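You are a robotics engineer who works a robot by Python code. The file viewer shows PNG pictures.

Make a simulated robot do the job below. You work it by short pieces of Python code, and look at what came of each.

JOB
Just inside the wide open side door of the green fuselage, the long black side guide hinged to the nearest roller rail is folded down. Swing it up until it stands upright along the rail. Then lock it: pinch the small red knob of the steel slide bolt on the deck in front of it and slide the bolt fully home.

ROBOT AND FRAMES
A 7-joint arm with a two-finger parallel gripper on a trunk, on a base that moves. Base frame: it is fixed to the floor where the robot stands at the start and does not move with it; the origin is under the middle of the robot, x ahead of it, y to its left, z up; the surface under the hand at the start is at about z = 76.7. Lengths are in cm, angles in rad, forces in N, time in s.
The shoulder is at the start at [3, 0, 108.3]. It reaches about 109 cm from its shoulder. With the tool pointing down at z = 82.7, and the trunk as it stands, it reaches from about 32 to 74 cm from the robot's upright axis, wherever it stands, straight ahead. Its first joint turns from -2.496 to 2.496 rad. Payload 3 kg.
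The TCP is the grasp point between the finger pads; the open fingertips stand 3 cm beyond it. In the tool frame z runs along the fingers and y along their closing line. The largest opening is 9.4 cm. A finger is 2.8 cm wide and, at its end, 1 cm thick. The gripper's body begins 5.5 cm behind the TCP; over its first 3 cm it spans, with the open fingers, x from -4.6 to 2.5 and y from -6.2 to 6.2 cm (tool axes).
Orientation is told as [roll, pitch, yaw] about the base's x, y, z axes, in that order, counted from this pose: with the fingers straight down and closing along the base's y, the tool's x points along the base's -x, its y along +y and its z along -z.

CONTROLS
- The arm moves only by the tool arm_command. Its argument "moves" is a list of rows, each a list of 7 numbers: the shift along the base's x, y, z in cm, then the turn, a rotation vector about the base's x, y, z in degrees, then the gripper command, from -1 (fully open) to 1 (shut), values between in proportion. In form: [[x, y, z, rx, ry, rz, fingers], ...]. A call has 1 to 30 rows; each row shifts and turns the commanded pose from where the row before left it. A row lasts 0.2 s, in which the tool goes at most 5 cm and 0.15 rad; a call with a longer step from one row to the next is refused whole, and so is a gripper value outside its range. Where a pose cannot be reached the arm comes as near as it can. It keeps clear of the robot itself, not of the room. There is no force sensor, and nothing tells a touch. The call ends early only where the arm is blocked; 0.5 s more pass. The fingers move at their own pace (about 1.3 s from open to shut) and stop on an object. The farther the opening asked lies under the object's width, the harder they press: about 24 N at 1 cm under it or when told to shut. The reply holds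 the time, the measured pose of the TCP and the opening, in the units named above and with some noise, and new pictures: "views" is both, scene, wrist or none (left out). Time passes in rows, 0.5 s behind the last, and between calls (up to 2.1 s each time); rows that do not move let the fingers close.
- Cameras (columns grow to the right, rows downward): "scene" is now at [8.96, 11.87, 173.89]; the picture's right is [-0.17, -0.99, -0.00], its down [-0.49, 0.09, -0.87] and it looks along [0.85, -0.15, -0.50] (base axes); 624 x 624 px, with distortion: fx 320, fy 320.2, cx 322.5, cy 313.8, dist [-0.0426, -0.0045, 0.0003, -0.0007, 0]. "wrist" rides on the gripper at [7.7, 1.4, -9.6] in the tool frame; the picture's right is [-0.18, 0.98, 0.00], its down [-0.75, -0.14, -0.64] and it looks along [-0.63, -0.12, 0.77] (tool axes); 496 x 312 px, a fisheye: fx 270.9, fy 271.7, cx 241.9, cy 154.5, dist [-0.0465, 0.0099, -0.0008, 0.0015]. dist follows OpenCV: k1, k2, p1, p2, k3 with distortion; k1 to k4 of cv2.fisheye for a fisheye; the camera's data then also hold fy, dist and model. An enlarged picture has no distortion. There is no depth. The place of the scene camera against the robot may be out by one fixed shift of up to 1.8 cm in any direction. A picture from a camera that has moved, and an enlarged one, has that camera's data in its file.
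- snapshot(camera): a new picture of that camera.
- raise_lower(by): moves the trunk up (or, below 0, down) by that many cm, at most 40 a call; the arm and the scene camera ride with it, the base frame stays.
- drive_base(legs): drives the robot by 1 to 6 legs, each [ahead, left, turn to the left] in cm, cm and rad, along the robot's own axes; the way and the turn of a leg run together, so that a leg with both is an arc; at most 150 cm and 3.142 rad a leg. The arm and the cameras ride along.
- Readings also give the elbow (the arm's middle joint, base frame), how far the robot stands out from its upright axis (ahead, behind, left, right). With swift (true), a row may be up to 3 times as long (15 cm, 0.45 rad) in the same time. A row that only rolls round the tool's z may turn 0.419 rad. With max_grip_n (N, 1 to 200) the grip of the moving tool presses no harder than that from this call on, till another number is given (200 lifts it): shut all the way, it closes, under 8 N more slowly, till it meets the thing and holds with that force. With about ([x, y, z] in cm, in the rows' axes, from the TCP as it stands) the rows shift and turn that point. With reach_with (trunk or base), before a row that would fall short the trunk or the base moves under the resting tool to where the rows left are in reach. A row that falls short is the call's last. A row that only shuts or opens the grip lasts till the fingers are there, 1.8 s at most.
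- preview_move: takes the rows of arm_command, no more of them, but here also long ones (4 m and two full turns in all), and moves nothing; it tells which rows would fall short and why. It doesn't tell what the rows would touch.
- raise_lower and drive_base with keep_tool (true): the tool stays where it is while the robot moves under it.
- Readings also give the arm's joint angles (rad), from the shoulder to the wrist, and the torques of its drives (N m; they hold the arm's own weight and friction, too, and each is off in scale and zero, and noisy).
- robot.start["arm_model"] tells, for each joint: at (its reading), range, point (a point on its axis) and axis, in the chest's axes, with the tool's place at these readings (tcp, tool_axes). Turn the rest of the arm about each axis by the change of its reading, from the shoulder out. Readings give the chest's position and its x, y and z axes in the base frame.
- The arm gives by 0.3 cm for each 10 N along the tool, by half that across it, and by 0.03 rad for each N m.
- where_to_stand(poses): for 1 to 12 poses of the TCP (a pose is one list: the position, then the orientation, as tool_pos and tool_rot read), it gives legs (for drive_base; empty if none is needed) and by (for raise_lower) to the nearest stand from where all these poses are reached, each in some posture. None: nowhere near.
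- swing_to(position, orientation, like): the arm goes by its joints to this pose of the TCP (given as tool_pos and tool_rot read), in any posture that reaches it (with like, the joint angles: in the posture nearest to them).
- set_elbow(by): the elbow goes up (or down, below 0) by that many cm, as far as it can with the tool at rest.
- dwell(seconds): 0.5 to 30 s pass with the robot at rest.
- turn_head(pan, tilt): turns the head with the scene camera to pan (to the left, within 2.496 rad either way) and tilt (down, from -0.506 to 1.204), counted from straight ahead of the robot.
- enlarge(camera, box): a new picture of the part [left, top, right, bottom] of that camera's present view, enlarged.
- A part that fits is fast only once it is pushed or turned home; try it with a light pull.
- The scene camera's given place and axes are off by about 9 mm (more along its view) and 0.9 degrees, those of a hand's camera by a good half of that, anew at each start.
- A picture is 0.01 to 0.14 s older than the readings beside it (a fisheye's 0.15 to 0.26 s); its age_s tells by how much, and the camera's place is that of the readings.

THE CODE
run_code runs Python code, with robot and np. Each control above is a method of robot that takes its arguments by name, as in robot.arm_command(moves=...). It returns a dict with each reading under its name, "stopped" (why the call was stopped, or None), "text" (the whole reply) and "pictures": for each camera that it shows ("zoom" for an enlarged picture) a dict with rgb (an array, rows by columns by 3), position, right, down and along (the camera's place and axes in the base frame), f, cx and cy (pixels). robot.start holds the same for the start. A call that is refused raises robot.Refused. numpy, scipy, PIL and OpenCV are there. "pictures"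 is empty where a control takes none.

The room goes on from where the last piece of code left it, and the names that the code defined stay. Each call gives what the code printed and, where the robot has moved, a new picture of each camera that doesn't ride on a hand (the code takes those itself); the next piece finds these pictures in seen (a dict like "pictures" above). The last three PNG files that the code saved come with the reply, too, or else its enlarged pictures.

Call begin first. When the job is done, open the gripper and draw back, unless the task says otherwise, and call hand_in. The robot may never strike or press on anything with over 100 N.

Request:
begin()

```text
The code runs in /workdir/runs/start0.
clock: 0.0
tool_pos: [53.55, -22.14, 111.08]
tool_rot: [-0.001, 0.004, 0.0]
opening: 9.42
joint angles: [0.412, 0.23, 0.0, 0.349, 0.0, 0.351, -0.412]
joint torques: [1.14, -15.03, -0.62, -1.4, 0.11, 0.23, 0.28]
elbow: [36.95, -14.79, 148.76]
trunk travel left (down, up): [-17.5, 21.5]
robot x, y, heading: [-0.13, 0.2, 0.001]
stands out: [60.2, 29.1, 26.8, 28.3]
chest position: [0.29, -0.01, 116.73]
chest axes: [[1.0, 0.0, -0.0024], [0.0, 1.0, 0.0008], [0.0024, -0.0008, 1.0]]
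head pan, tilt: [-0.171, 0.522]
at 0 s; pictures: scene
```

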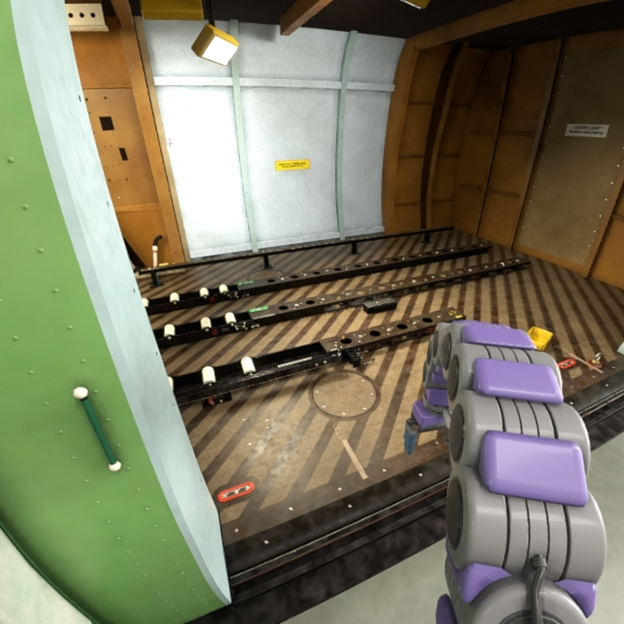

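```python
print(robot.start.keys())
print(robot.start['arm_model'])
for k,v in robot.start['pictures'].items():
    print(k,{a:b for a,b in v.items() if a!='rgb'})
r=robot.enlarge(camera='scene',box=[160,290,400,450])
print(r['text'])
r=robot.enlarge(camera='scene',box=[170,350,274,440])
r=robot.enlarge(camera='scene',box=[290,310,394,400])
```

```text
dict_keys(['stopped', 'text', 'clock', 'tool_pos', 'tool_rot', 'opening', 'joint angles', 'joint torques', 'elbow', 'trunk travel left (down, up)', 'robot x, y, heading', 'stands out', 'chest position', 'chest axes', 'head pan, tilt', 'pictures', 'arm_model'])
{'at': [0.41155, 0.23056, 0.00052, 0.34907, -0.00017, 0.35064, -0.41207], 'range': [[-2.46091, 2.46091], [-0.41888, 0.64577], [-0.62832, 0.62832], [-0.29671, 0.64577], [-2.86234, 2.86234], [-0.68068, 0.68068], [-3.00197, 3.00197]], 'point': [[2.74, 0.09, -8.41], [6.9, -1.73, 12.85], [14.84, -5.2, 23.37], [36.5, -14.68, 32.22], [41.94, -17.05, 28.86], [53.02, -21.88, 14.28], [53.04, -21.89, 8.28]], 'axis': [[0.0024, -0.0008, -1.0], [1.2002, 2.7494, 0.0005], [1.4148, -0.6174, -1.2717], [1.6024, 3.665, 0.0034], [0.7977, -0.3483, -0.4924], [1.2016, 2.7489, 0.0022], [0.0039, -0.0009, -1.0]], 'slides': [False, False, False, False, False, False, False], 'tcp': [53.09, -21.9, -5.22], 'tool_axes': [[-1.0, -0.0001, -0.0039], [-0.0001, 1.0, -0.0009], [0.0039, -0.0009, -1.0]]}
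scene {'position': array([  8.96,  11.87, 173.89]), 'right': array([-1.699e-01, -9.855e-01, -4.000e-04]), 'down': array([-0.4926,  0.0853, -0.866 ]), 'along': array([ 0.8535, -0.1469, -0.5   ]), 'f': 320.0, 'cx': 322.5, 'cy': 313.8, 'fy': 320.2, 'dist': array([-0.0426, -0.0045,  0.0003, -0.0007,  0.    ]), 'model': 'radial', 'age_s': 0.045}
wrist {'position': array([ 46.  , -20.58, 120.67]), 'right': array([ 1.846e-01,  9.828e-01, -3.000e-04]), 'down': array([ 0.7548, -0.1417,  0.6405]), 'along': array([ 0.6294, -0.1184, -0.768 ]), 'f': 270.9, 'cx': 241.9, 'cy': 154.5, 'fy': 271.7, 'dist': array([-0.0465,  0.0099, -0.0008,  0.0015]), 'model': 'fisheye', 'age_s': 0.207}
2.56 times; it has an f, cx and cy of its own
at 0 s; pictures: 002_zoom.png, 003_zoom.png, 004_zoom.png
```

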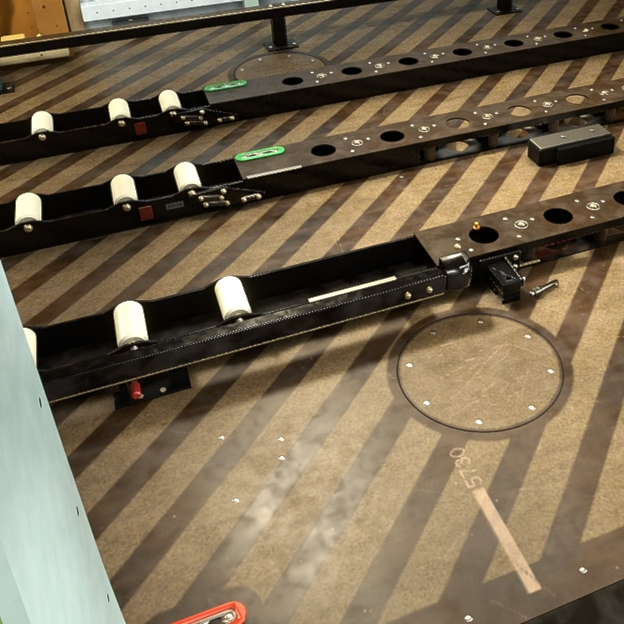

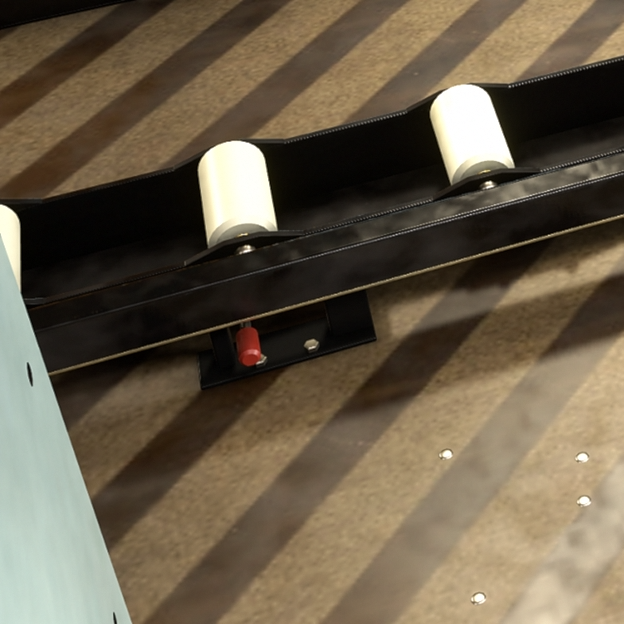

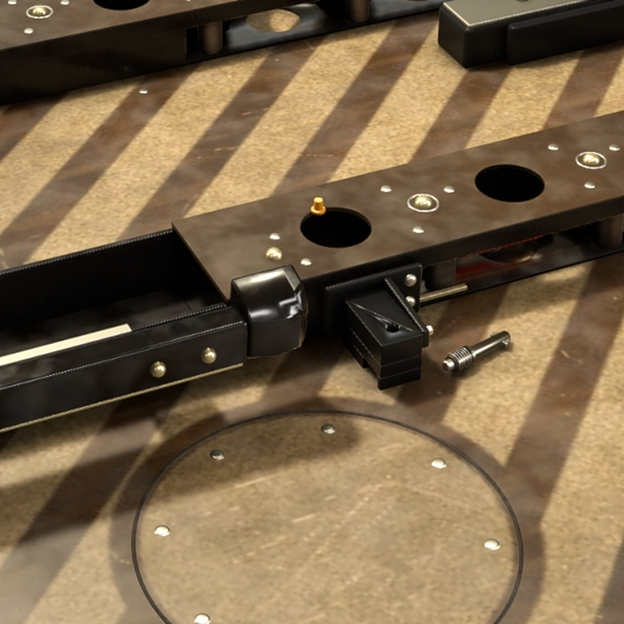

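```python
import cv2, numpy as np
from PIL import Image
from scipy.spatial.transform import Rotation as Rot
def ray(p,u,v):
    f=p['f']; fy=p.get('fy',f)
    K=np.array([[f,0,p['cx']],[0,fy,p['cy']],[0,0,1.]])
    pt=np.array([[[u,v]]],float)
    if p.get('model')=='fisheye':
        x,y=cv2.fisheye.undistortPoints(pt,K,np.array(p['dist'],float))[0,0]
    elif p.get('dist') is not None:
        x,y=cv2.undistortPoints(pt,K,np.array(p['dist'],float))[0,0]
    else:
        x,y=(u-p['cx'])/f,(v-p['cy'])/fy
    d=np.array(p['right'])*x+np.array(p['down'])*y+np.array(p['along'])
    return np.array(p['position'],float),d/np.linalg.norm(d)
def onz(p,u,v,z):
    o,d=ray(p,u,v); return o+d*(z-o[2])/d[2]
def proj(p,P):
    P=np.atleast_2d(np.array(P,float))-np.array(p['position'])
    c=np.stack([P@np.array(p['right']),P@np.array(p['down']),P@np.array(p['along'])],1)
    f=p['f']; fy=p.get('fy',f)
    K=np.array([[f,0,p['cx']],[0,fy,p['cy']],[0,0,1.]])
    if p.get('model')=='fisheye':
        return cv2.fisheye.projectPoints(c[None],np.zeros(3),np.zeros(3),K,np.array(p['dist'],float))[0][0]
    d=np.array(p['dist'],float) if p.get('dist') is not None else np.zeros(5)
    return cv2.projectPoints(c,np.zeros(3),np.zeros(3),K,d)[0][:,0]
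def tri(obs):
    A=np.zeros((3,3));b=np.zeros(3);R=[]
    for p,u,v in obs:
        o,d=ray(p,u,v);M=np.eye(3)-np.outer(d,d);A+=M;b+=M@o;R.append((o,M))
    X=np.linalg.solve(A,b)
    return X,[round(float(np.linalg.norm(M@(X-o))),2) for o,M in R]
def save(p,name,s=1,g=1.0):
    a=p['rgb'] if isinstance(p,dict) else p
    a=(255*(a/255.)**g).astype(np.uint8)
    im=Image.fromarray(a)
    if s!=1: im=im.resize((int(im.width*s),int(im.height*s)),Image.LANCZOS)
    im.save(name)
np.set_printoptions(precision=2,suppress=True)
s0=robot.start['pictures']['scene']
for n,(u,v) in dict(knob=(211,408),gR=(331,360),gL=(178,405),circle=(344,394),sill1=(225,548),sill2=(445,458),jamb=(230,603),redring=(236,492)).items():
    print(n,onz(s0,u,v,76.7))
w=robot.snapshot(camera='wrist')['pictures']['wrist']
save(w,'w.png',2,0.8)
```

```text
knob [107.47  40.71  76.7 ]
gR [129.91 -13.13  76.7 ]
gL [111.31  54.4   76.7 ]
circle [106.26 -14.13  76.7 ]
sill1 [54.14 30.95 76.7 ]
sill2 [ 69.88 -41.43  76.7 ]
jamb [41.3  28.93 76.7 ]
redring [69.96 28.76 76.7 ]
at 0 s; pictures: w.png
```

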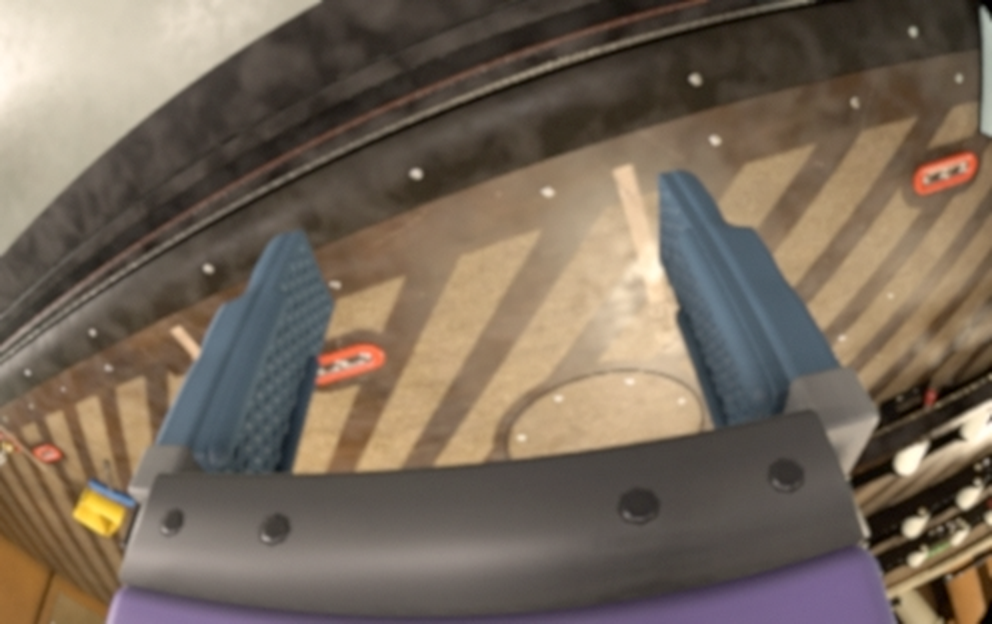

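```python
pics={}
r=robot.turn_head(pan=0.5,tilt=0.9); pics['a']=r['pictures']['scene']; save(pics['a'],'a.png',1.5,0.8)
r=robot.turn_head(pan=-0.9,tilt=0.8); pics['b']=r['pictures']['scene']; save(pics['b'],'b.png',1.5,0.8)
r=robot.turn_head(pan=0.1,tilt=0.2); pics['c']=r['pictures']['scene']; save(pics['c'],'c.png',1.5,0.8)
print(r['text'])
```

```text
clock: 5.0
tool_pos: [53.58, -22.13, 111.07]
tool_rot: [0.001, 0.004, 0.0]
opening: 9.42
joint angles: [0.412, 0.23, 0.0, 0.349, 0.0, 0.351, -0.412]
joint torques: [0.57, -15.78, -0.72, -2.17, 0.11, 0.26, 0.26]
elbow: [36.88, -14.78, 148.65]
trunk travel left (down, up): [-17.5, 21.5]
robot x, y, heading: [-0.13, 0.2, 0.001]
stands out: [60.2, 29.1, 26.8, 28.3]
chest position: [0.29, -0.01, 116.73]
chest axes: [[1.0, 0.0, -0.0024], [0.0, 1.0, 0.0008], [0.0024, -0.0008, 1.0]]
head pan, tilt: [0.101, 0.202]
at 5 s; pictures: scene, a.png, b.png, c.png
```

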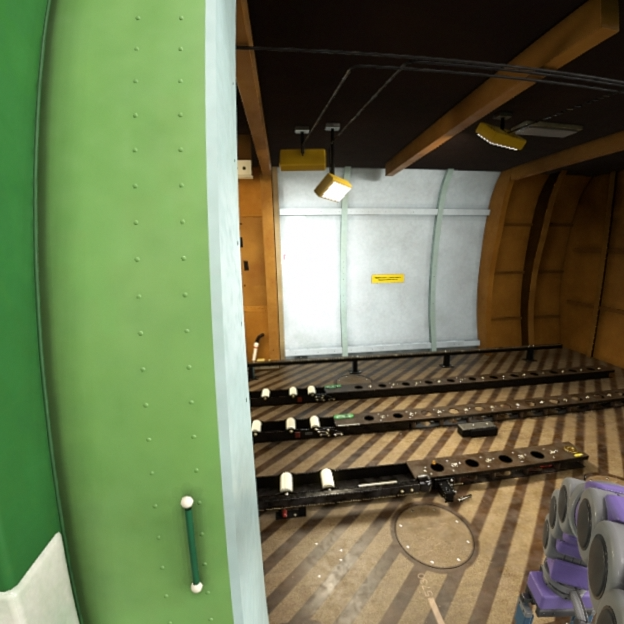

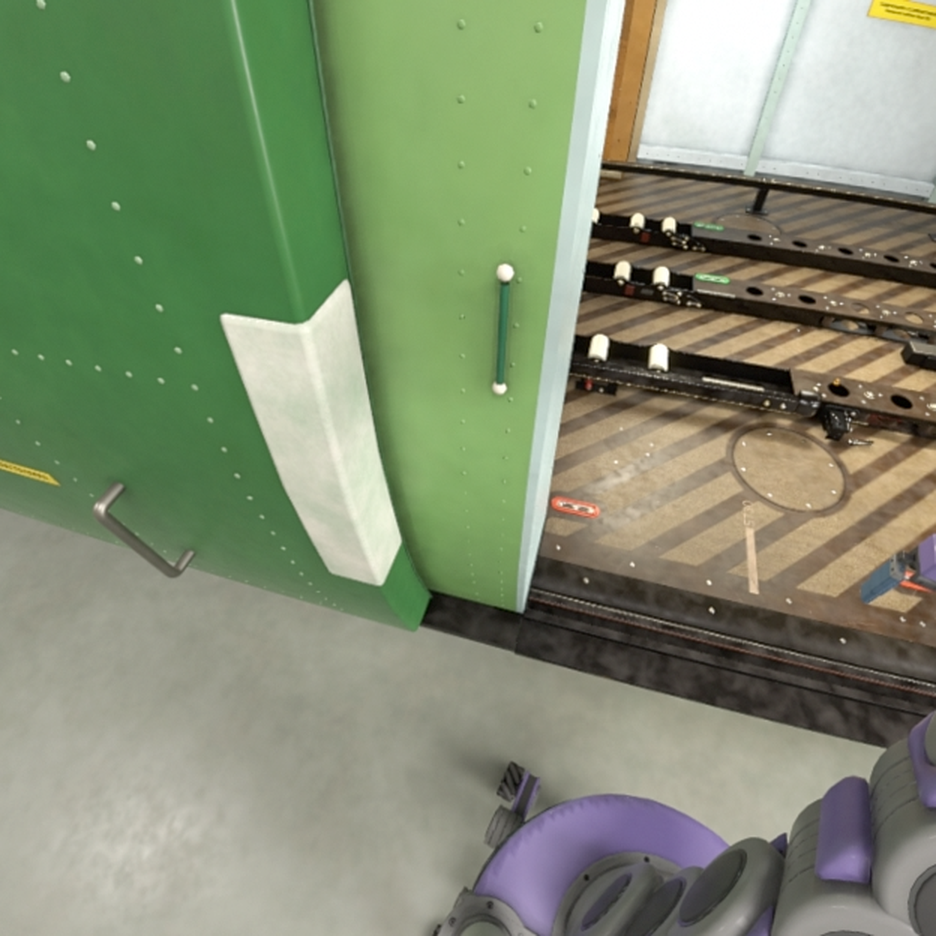

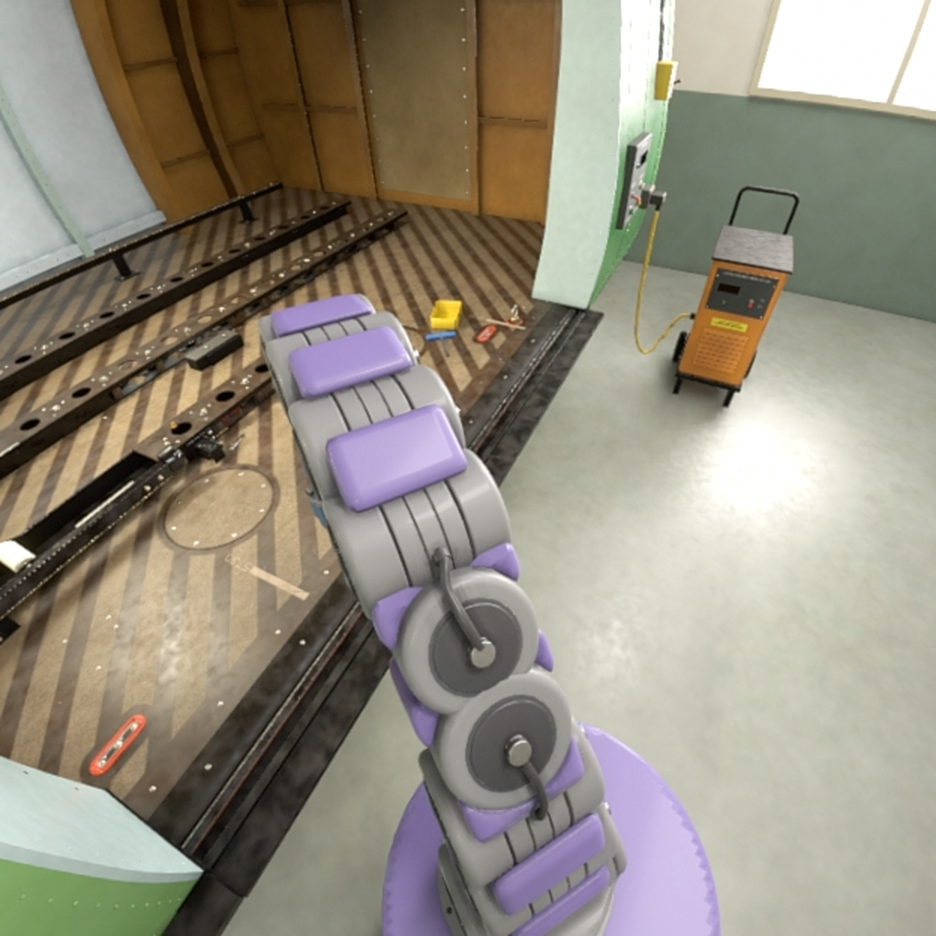

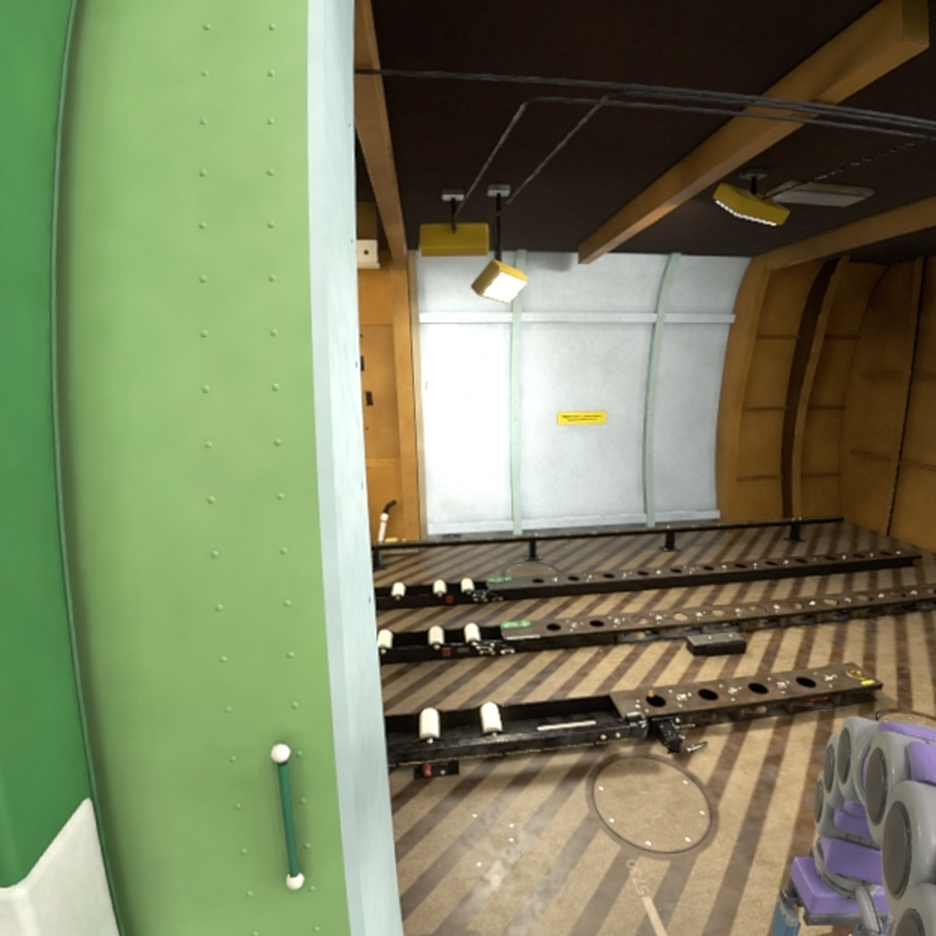

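```python
a=pics['a'];b=pics['b']
for n,(u,v) in dict(sillout1=(515,652),sillout2=(885,745),post_fl=(523,612),post_back=(545,530),post_l=(430,592),door=(417,630)).items():
    print(n,onz(a,u/1.5,v/1.5,76.7))
for n,(u,v) in dict(sillout1=(245,897),sillout2=(603,315),post=(203,876),post2=(105,790),postR=(588,308)).items():
    print(n,onz(b,u/1.5,v/1.5,76.7))
r=robot.turn_head(pan=0.1,tilt=0.7); pics['d']=r['pictures']['scene']
print(proj(pics['d'],[[107.5,40.7,76.7],[130,-13,76.7]]))
z1=robot.enlarge(camera='scene',box=[250,290,354,394])['pictures']['zoom']; save(z1,'z1.png',1.5,0.55)
z2=robot.enlarge(camera='scene',box=[350,280,454,384])['pictures']['zoom']; save(z2,'z2.png',1.5,0.55)
```

```text
sillout1 [34.32 27.34 76.7 ]
sillout2 [ 49.89 -38.31  76.7 ]
post_fl [42.23 29.47 76.7 ]
post_back [61.91 33.44 76.7 ]
post_l [36.93 48.23 76.7 ]
door [28.95 46.18 76.7 ]
sillout1 [32.74 27.08 76.7 ]
sillout2 [  76.92 -163.45   76.7 ]
post [39.96 29.87 76.7 ]
post2 [63.68 34.69 76.7 ]
postR [  84.56 -164.77   76.7 ]
[[286.77 330.39]
 [406.88 305.79]]
at 6 s; pictures: scene, z1.png, z2.png
```

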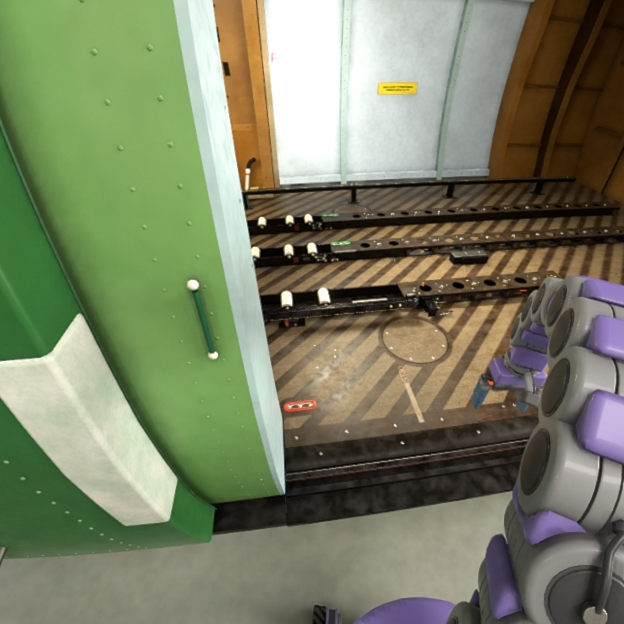

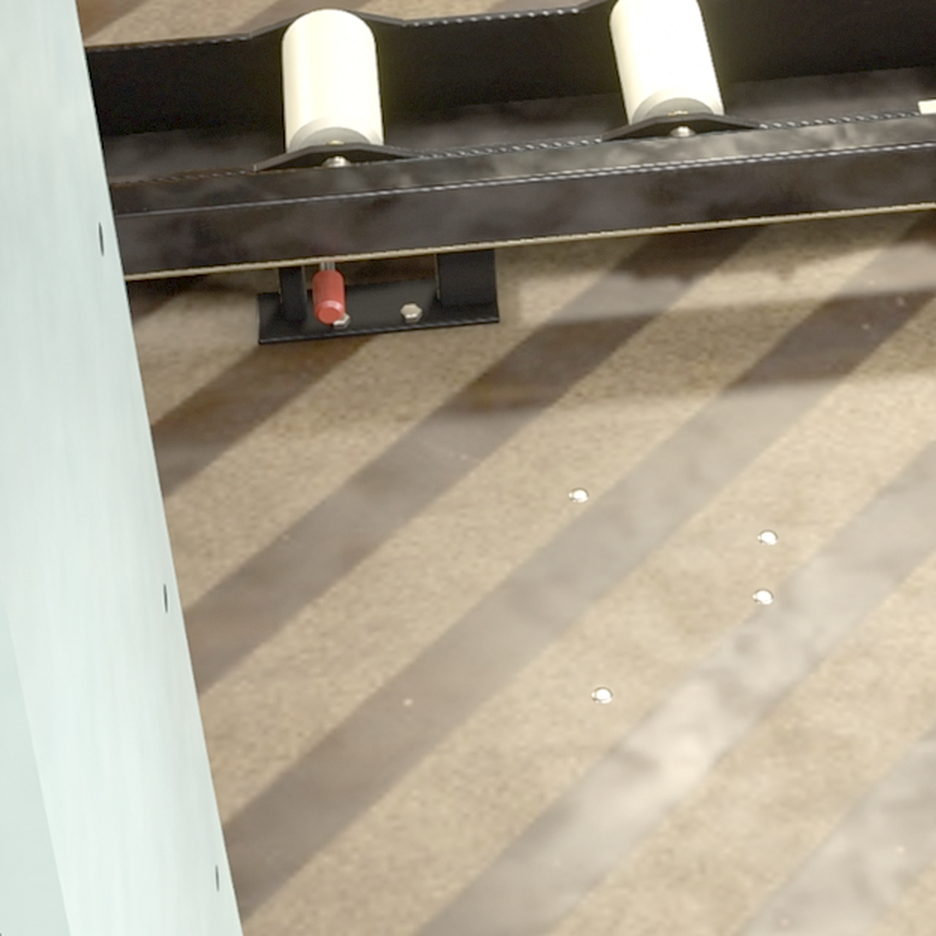

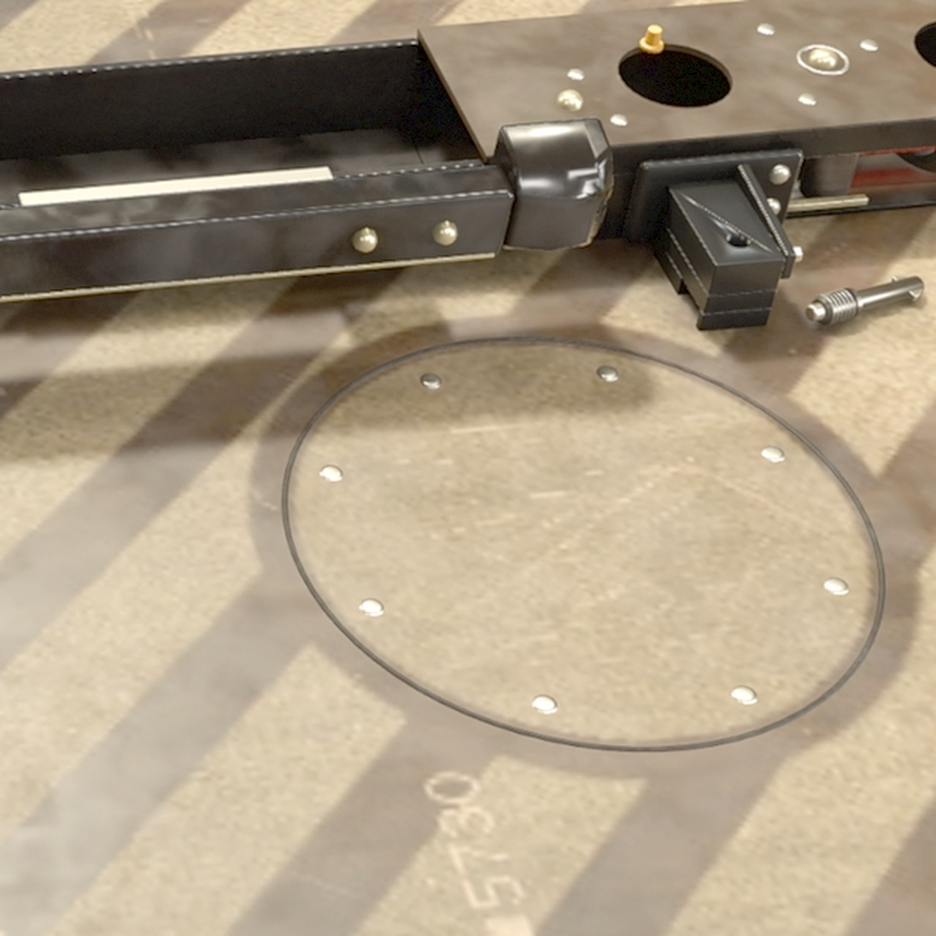

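```python
TH=0.228
U=np.array([np.cos(TH),np.sin(TH),0]);V=np.array([-np.sin(TH),np.cos(TH),0]);Z=np.array([0,0,1.])
def F(P): P=np.array(P,float); return np.array([P@U,P@V,P[2]])
def B(p): return p[0]*U+p[1]*V+p[2]*Z
r=robot.drive_base(legs=[[0,0,0.228],[0,-55,0]])
print(r['text'])
r=robot.turn_head(pan=0.6,tilt=0.6); pics['e']=r['pictures']['scene']
```

```text
clock: 10.3
tool_pos: [69.68, -62.18, 111.28]
tool_rot: [0.0, 0.002, 0.235]
opening: 9.42
joint angles: [0.407, 0.229, -0.003, 0.351, 0.003, 0.351, -0.405]
joint torques: [0.85, -16.79, -1.58, -1.15, 0.15, -0.14, 0.29]
elbow: [51.76, -59.01, 148.96]
trunk travel left (down, up): [-17.5, 21.5]
robot x, y, heading: [12.51, -53.37, 0.229]
stands out: [60.2, 29.8, 27.1, 28.1]
chest position: [12.88, -53.77, 116.78]
chest axes: [[0.9723, 0.2337, -0.0024], [-0.2337, 0.9723, 0.0024], [0.0029, -0.0017, 1.0]]
head pan, tilt: [0.101, 0.7]
at 12 s; pictures: scene
```

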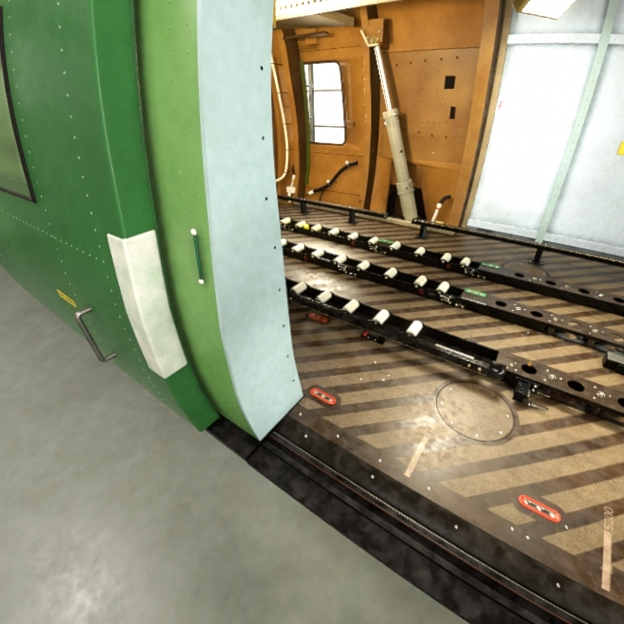

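```python
z3=robot.enlarge(camera='scene',box=[275,255,379,359])['pictures']['zoom']; save(z3,'z3.png',1.5,0.55)
z4=robot.enlarge(camera='scene',box=[340,290,420,370])['pictures']['zoom']; save(z4,'z4.png',1.5,0.55)
z5=robot.enlarge(camera='scene',box=[440,315,544,419])['pictures']['zoom']; save(z5,'z5.png',1.5,0.55)
```

```text
at 12 s; pictures: z3.png, z4.png, z5.png
```

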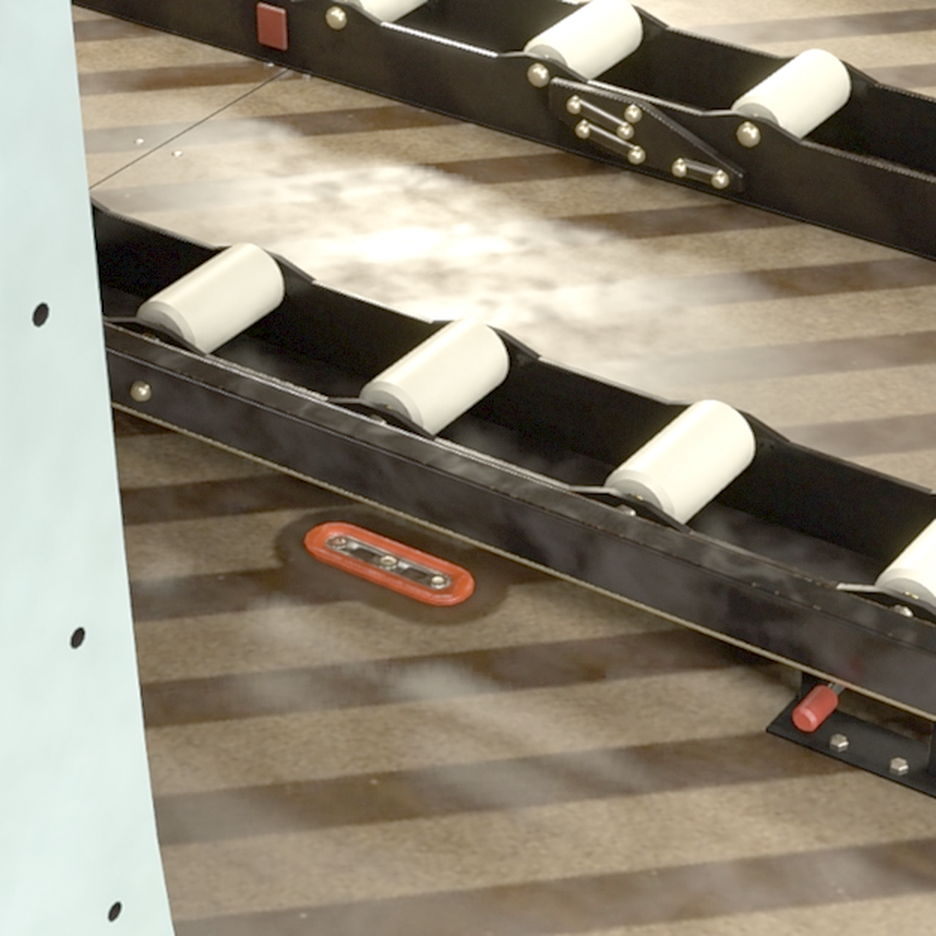

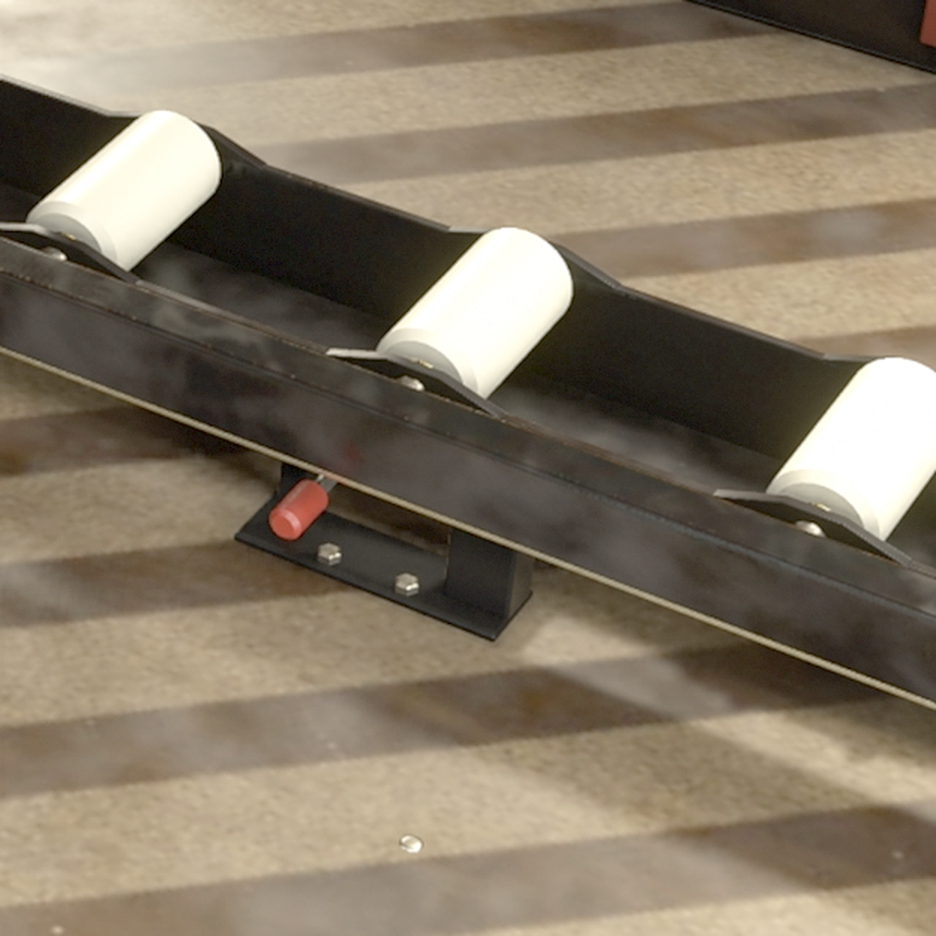

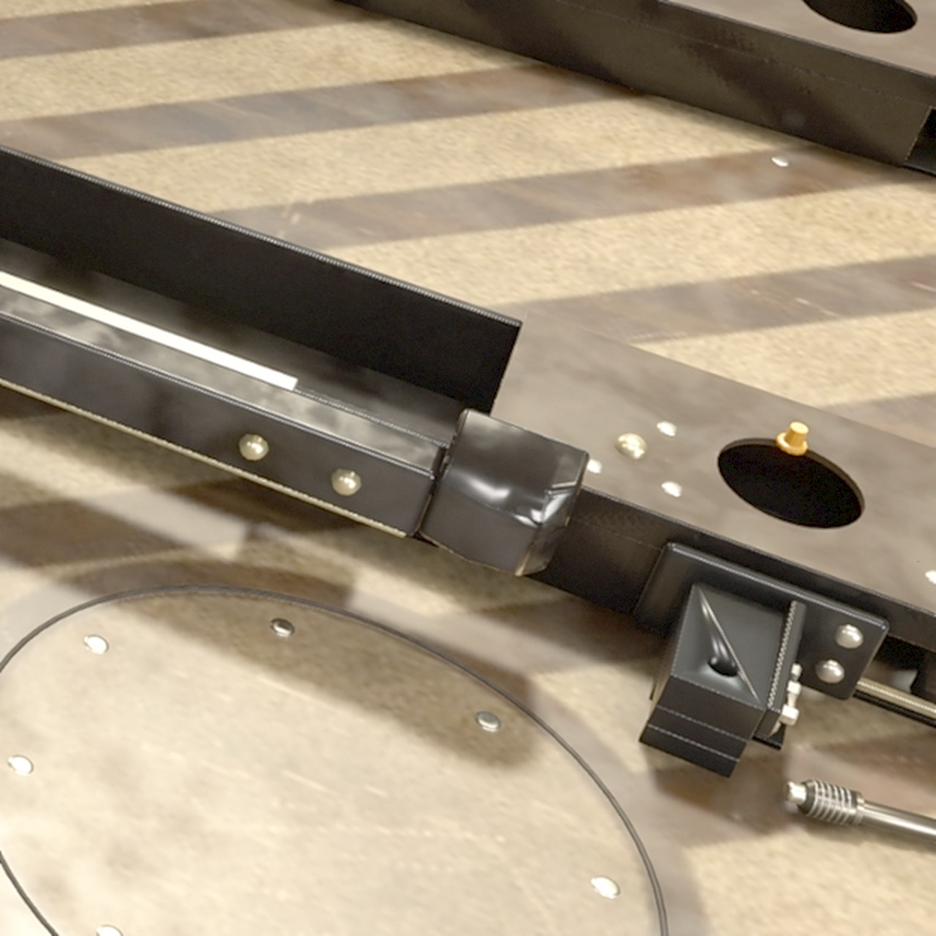

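```python
def T(name,*obs,s=1.5):
    X,e=tri([(p,(u+0.5)/s-0.5,(v+0.5)/s-0.5) for p,u,v in obs]); print(name,F(X),e); return X
T('knob end',(z1,329,313),(z4,285,524))
T('plate FL',(z1,259,344),(z4,235,539))
T('plate FR',(z1,499,321),(z4,494,640))
T('hex1',(z1,341,320),(z4,329,552))
T('hex2',(z1,411,311),(z4,406,583))
T('deck rivet',(z1,579,495),(z4,411,843))
T('g rivet1',(z2,365,240),(z5,253,447))
T('g rivet2',(z2,445,233),(z5,346,482))
T('g end top front',(z2,511,192),(z5,434,473))
T('g end bot front',(z2,496,256),(z5,408,535))
T('g end top back',(z2,497,165),(z5,441,446))
T('cap top back L',(z2,501,126),(z5,467,410))
T('cap top back R',(z2,598,119),(z5,588,452))
T('rail far corner',(z2,419,30),(z5,524,311))
T('brass',(z2,654,30),(z5,797,427))
T('circ1',(z2,431,381),(z5,282,627))
T('circ2',(z2,608,373),(z5,488,720))
T('circ3',(z2,772,454),(z5,605,887))
T('circ0',(z2,331,473),(z5,95,644))
T('axle1',(z1,337,163),(z4,412,384))
T('axle2',(z1,683,132),(z4,809,530))
T('top rivet',(z2,570,100),(z5,631,445))
T('white strip R',(z2,331,168),(z5,297,380))
```

```text
knob end [111.67  15.17  82.23] [0.21, 0.21]
plate FL [114.61  18.72  77.96] [0.19, 0.19]
plate FR [114.62   7.12  78.12] [0.21, 0.21]
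hex1 [114.99  14.71  78.79] [0.25, 0.25]
hex2 [115.21  11.32  78.69] [0.18, 0.18]
deck rivet [102.42   4.54  78.12] [0.17, 0.17]
g rivet1 [113.66 -29.92  85.81] [0.21, 0.21]
g rivet2 [113.71 -33.92  85.79] [0.21, 0.21]
g end top front [114.03 -36.99  87.77] [0.23, 0.23]
g end bot front [114.14 -36.96  83.77] [0.28, 0.28]
g end top back [115.89 -36.88  87.94] [0.17, 0.17]
cap top back L [117.26 -37.32  89.26] [0.19, 0.19]
cap top back R [117.2  -42.18  89.34] [0.25, 0.25]
rail far corner [131.54 -38.3   85.18] [0.31, 0.31]
brass [128.58 -50.03  86.13] [0.29, 0.29]
circ1 [111.32 -33.63  78.37] [0.23, 0.23]
circ2 [110.69 -42.46  78.46] [0.24, 0.24]
circ3 [104.07 -48.22  78.37] [0.19, 0.19]
circ0 [105.52 -26.88  78.34] [0.18, 0.18]
axle1 [120.43  14.28  84.09] [0.23, 0.23]
axle2 [120.33  -2.63  84.3 ] [0.19, 0.19]
top rivet [124.33 -44.1   85.16] [0.26, 0.26]
white strip R [120.76 -30.42  84.77] [0.24, 0.24]
at 12 s; pictures: none, as the robot has not moved
```

```python
r=robot.drive_base(legs=[[0,-65,0]])
r=robot.raise_lower(by=-15)
print(r['text'])
r=robot.turn_head(pan=0.75,tilt=0.55); pics['f']=r['pictures']['scene']
print(proj(pics['f'],[B([114,-37,86]),B([112,15,82]),B([114,90,86])]))
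```

```text
clock: 17.5
tool_pos: [85.56, -125.45, 96.02]
tool_rot: [0.005, 0.001, 0.248]
opening: 9.42
joint angles: [0.408, 0.232, 0.005, 0.347, -0.009, 0.351, -0.41]
joint torques: [0.27, -16.47, -1.37, -2.48, 0.18, 0.21, 0.24]
elbow: [67.65, -122.82, 134.05]
trunk travel left (down, up): [-2.5, 36.5]
robot x, y, heading: [28.22, -116.92, 0.246]
stands out: [60.2, 29.8, 26.1, 28.5]
chest position: [28.4, -117.18, 101.91]
chest axes: [[0.9693, 0.2459, -0.0024], [-0.2459, 0.9693, 0.0019], [0.0028, -0.0013, 1.0]]
head pan, tilt: [0.599, 0.6]
[[393.11 311.12]
 [308.21 284.11]
 [233.67 243.74]]
at 19 s; pictures: scene
```

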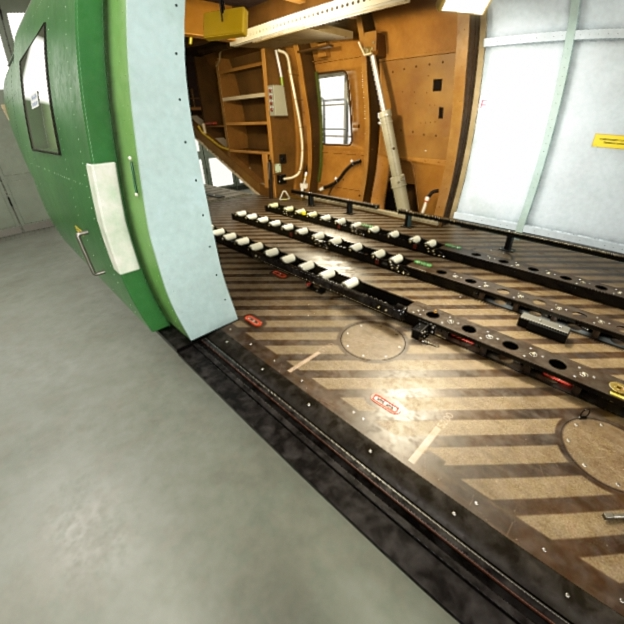

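```python
z6=robot.enlarge(camera='scene',box=[360,275,430,345])['pictures']['zoom']; save(z6,'z6.png',1.5,0.5)
z7=robot.enlarge(camera='scene',box=[285,245,355,315])['pictures']['zoom']; save(z7,'z7.png',1.5,0.5)
z8=robot.enlarge(camera='scene',box=[205,205,295,295])['pictures']['zoom']; save(z8,'z8.png',1.5,0.5)
```

```text
at 19 s; pictures: z6.png, z7.png, z8.png
```

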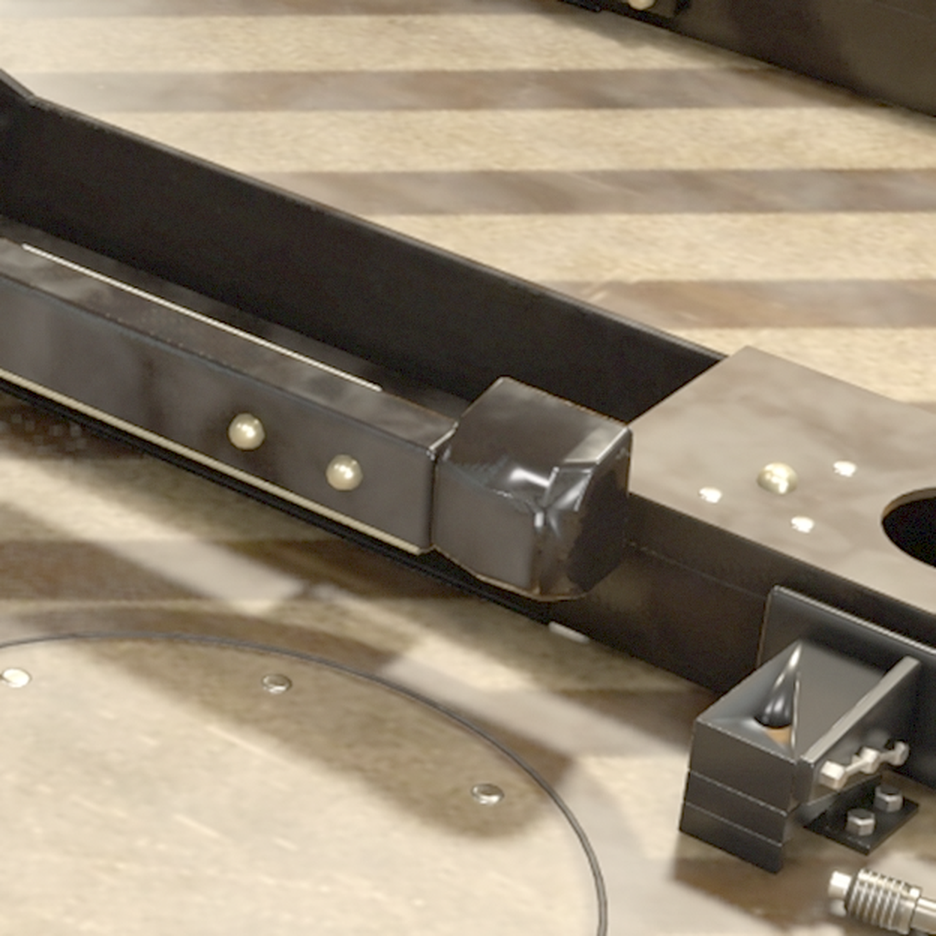

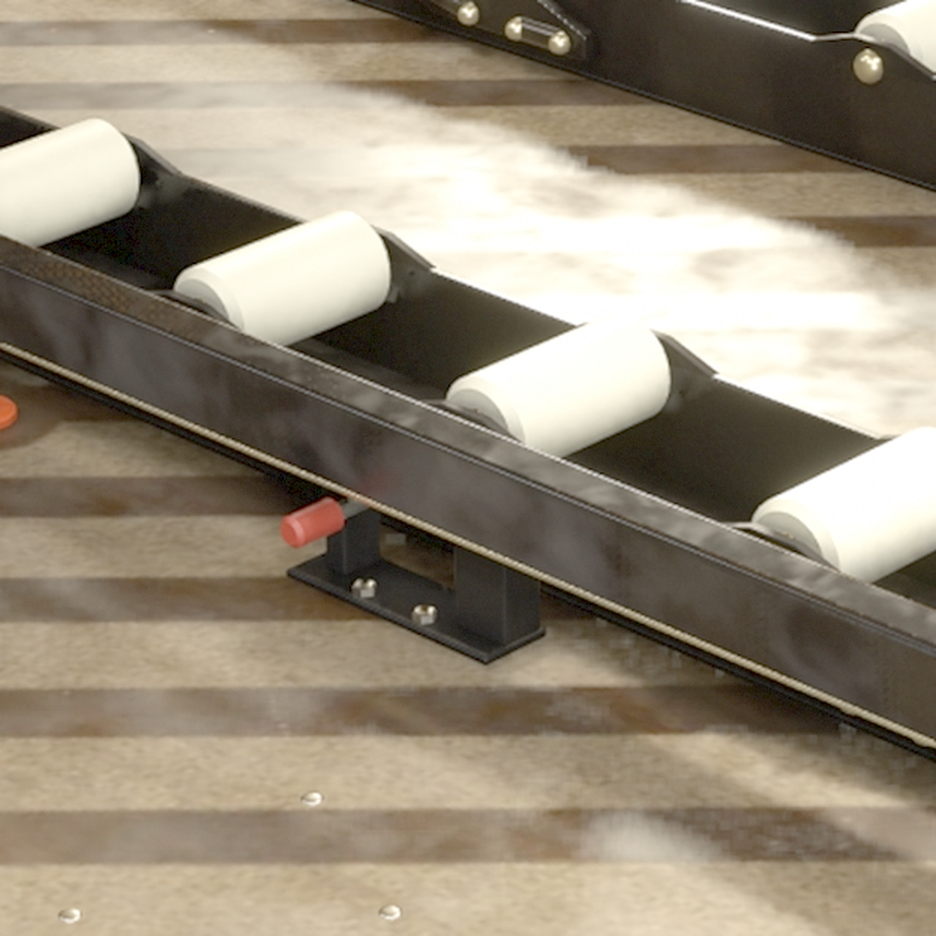

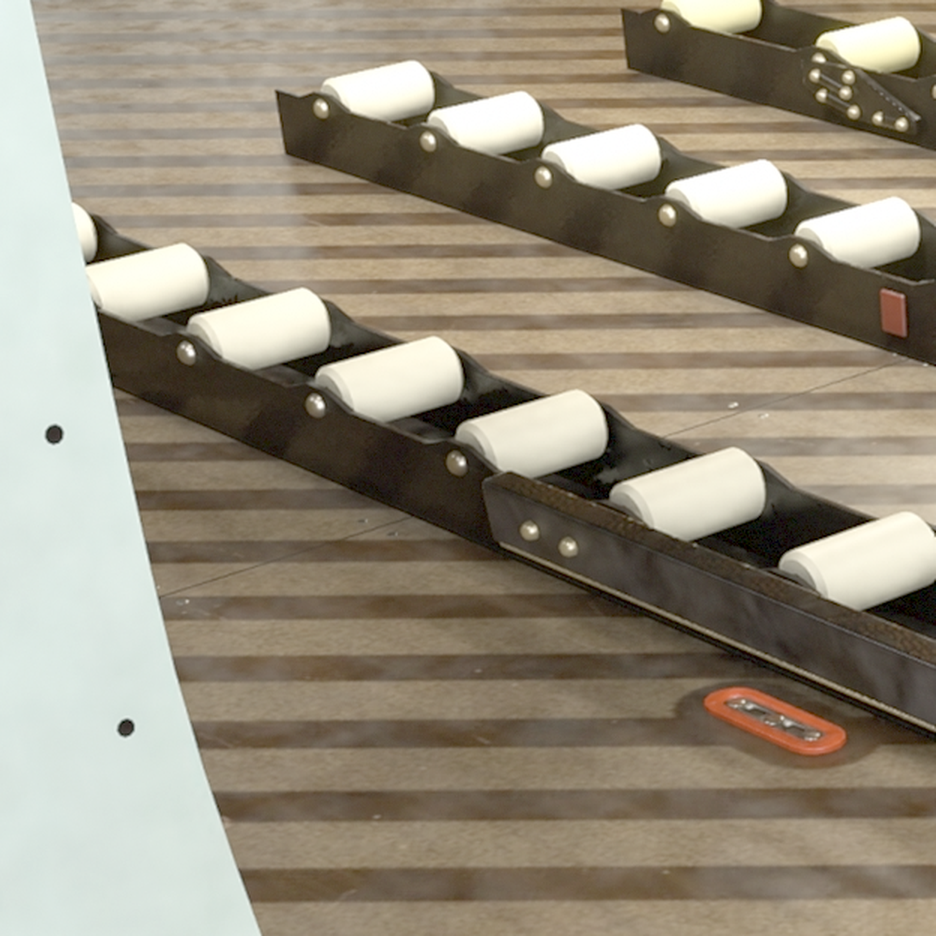

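```python
r=robot.raise_lower(by=15)
r=robot.turn_head(pan=2.4,tilt=0.8); save(r['pictures']['scene'],'a.png')
r=robot.turn_head(pan=-2.4,tilt=0.8); save(r['pictures']['scene'],'b.png')
r=robot.turn_head(pan=1.2,tilt=1.2); save(r['pictures']['scene'],'c.png',1.5,0.8)
```

```text
at 31 s; pictures: scene, a.png, b.png, c.png
```

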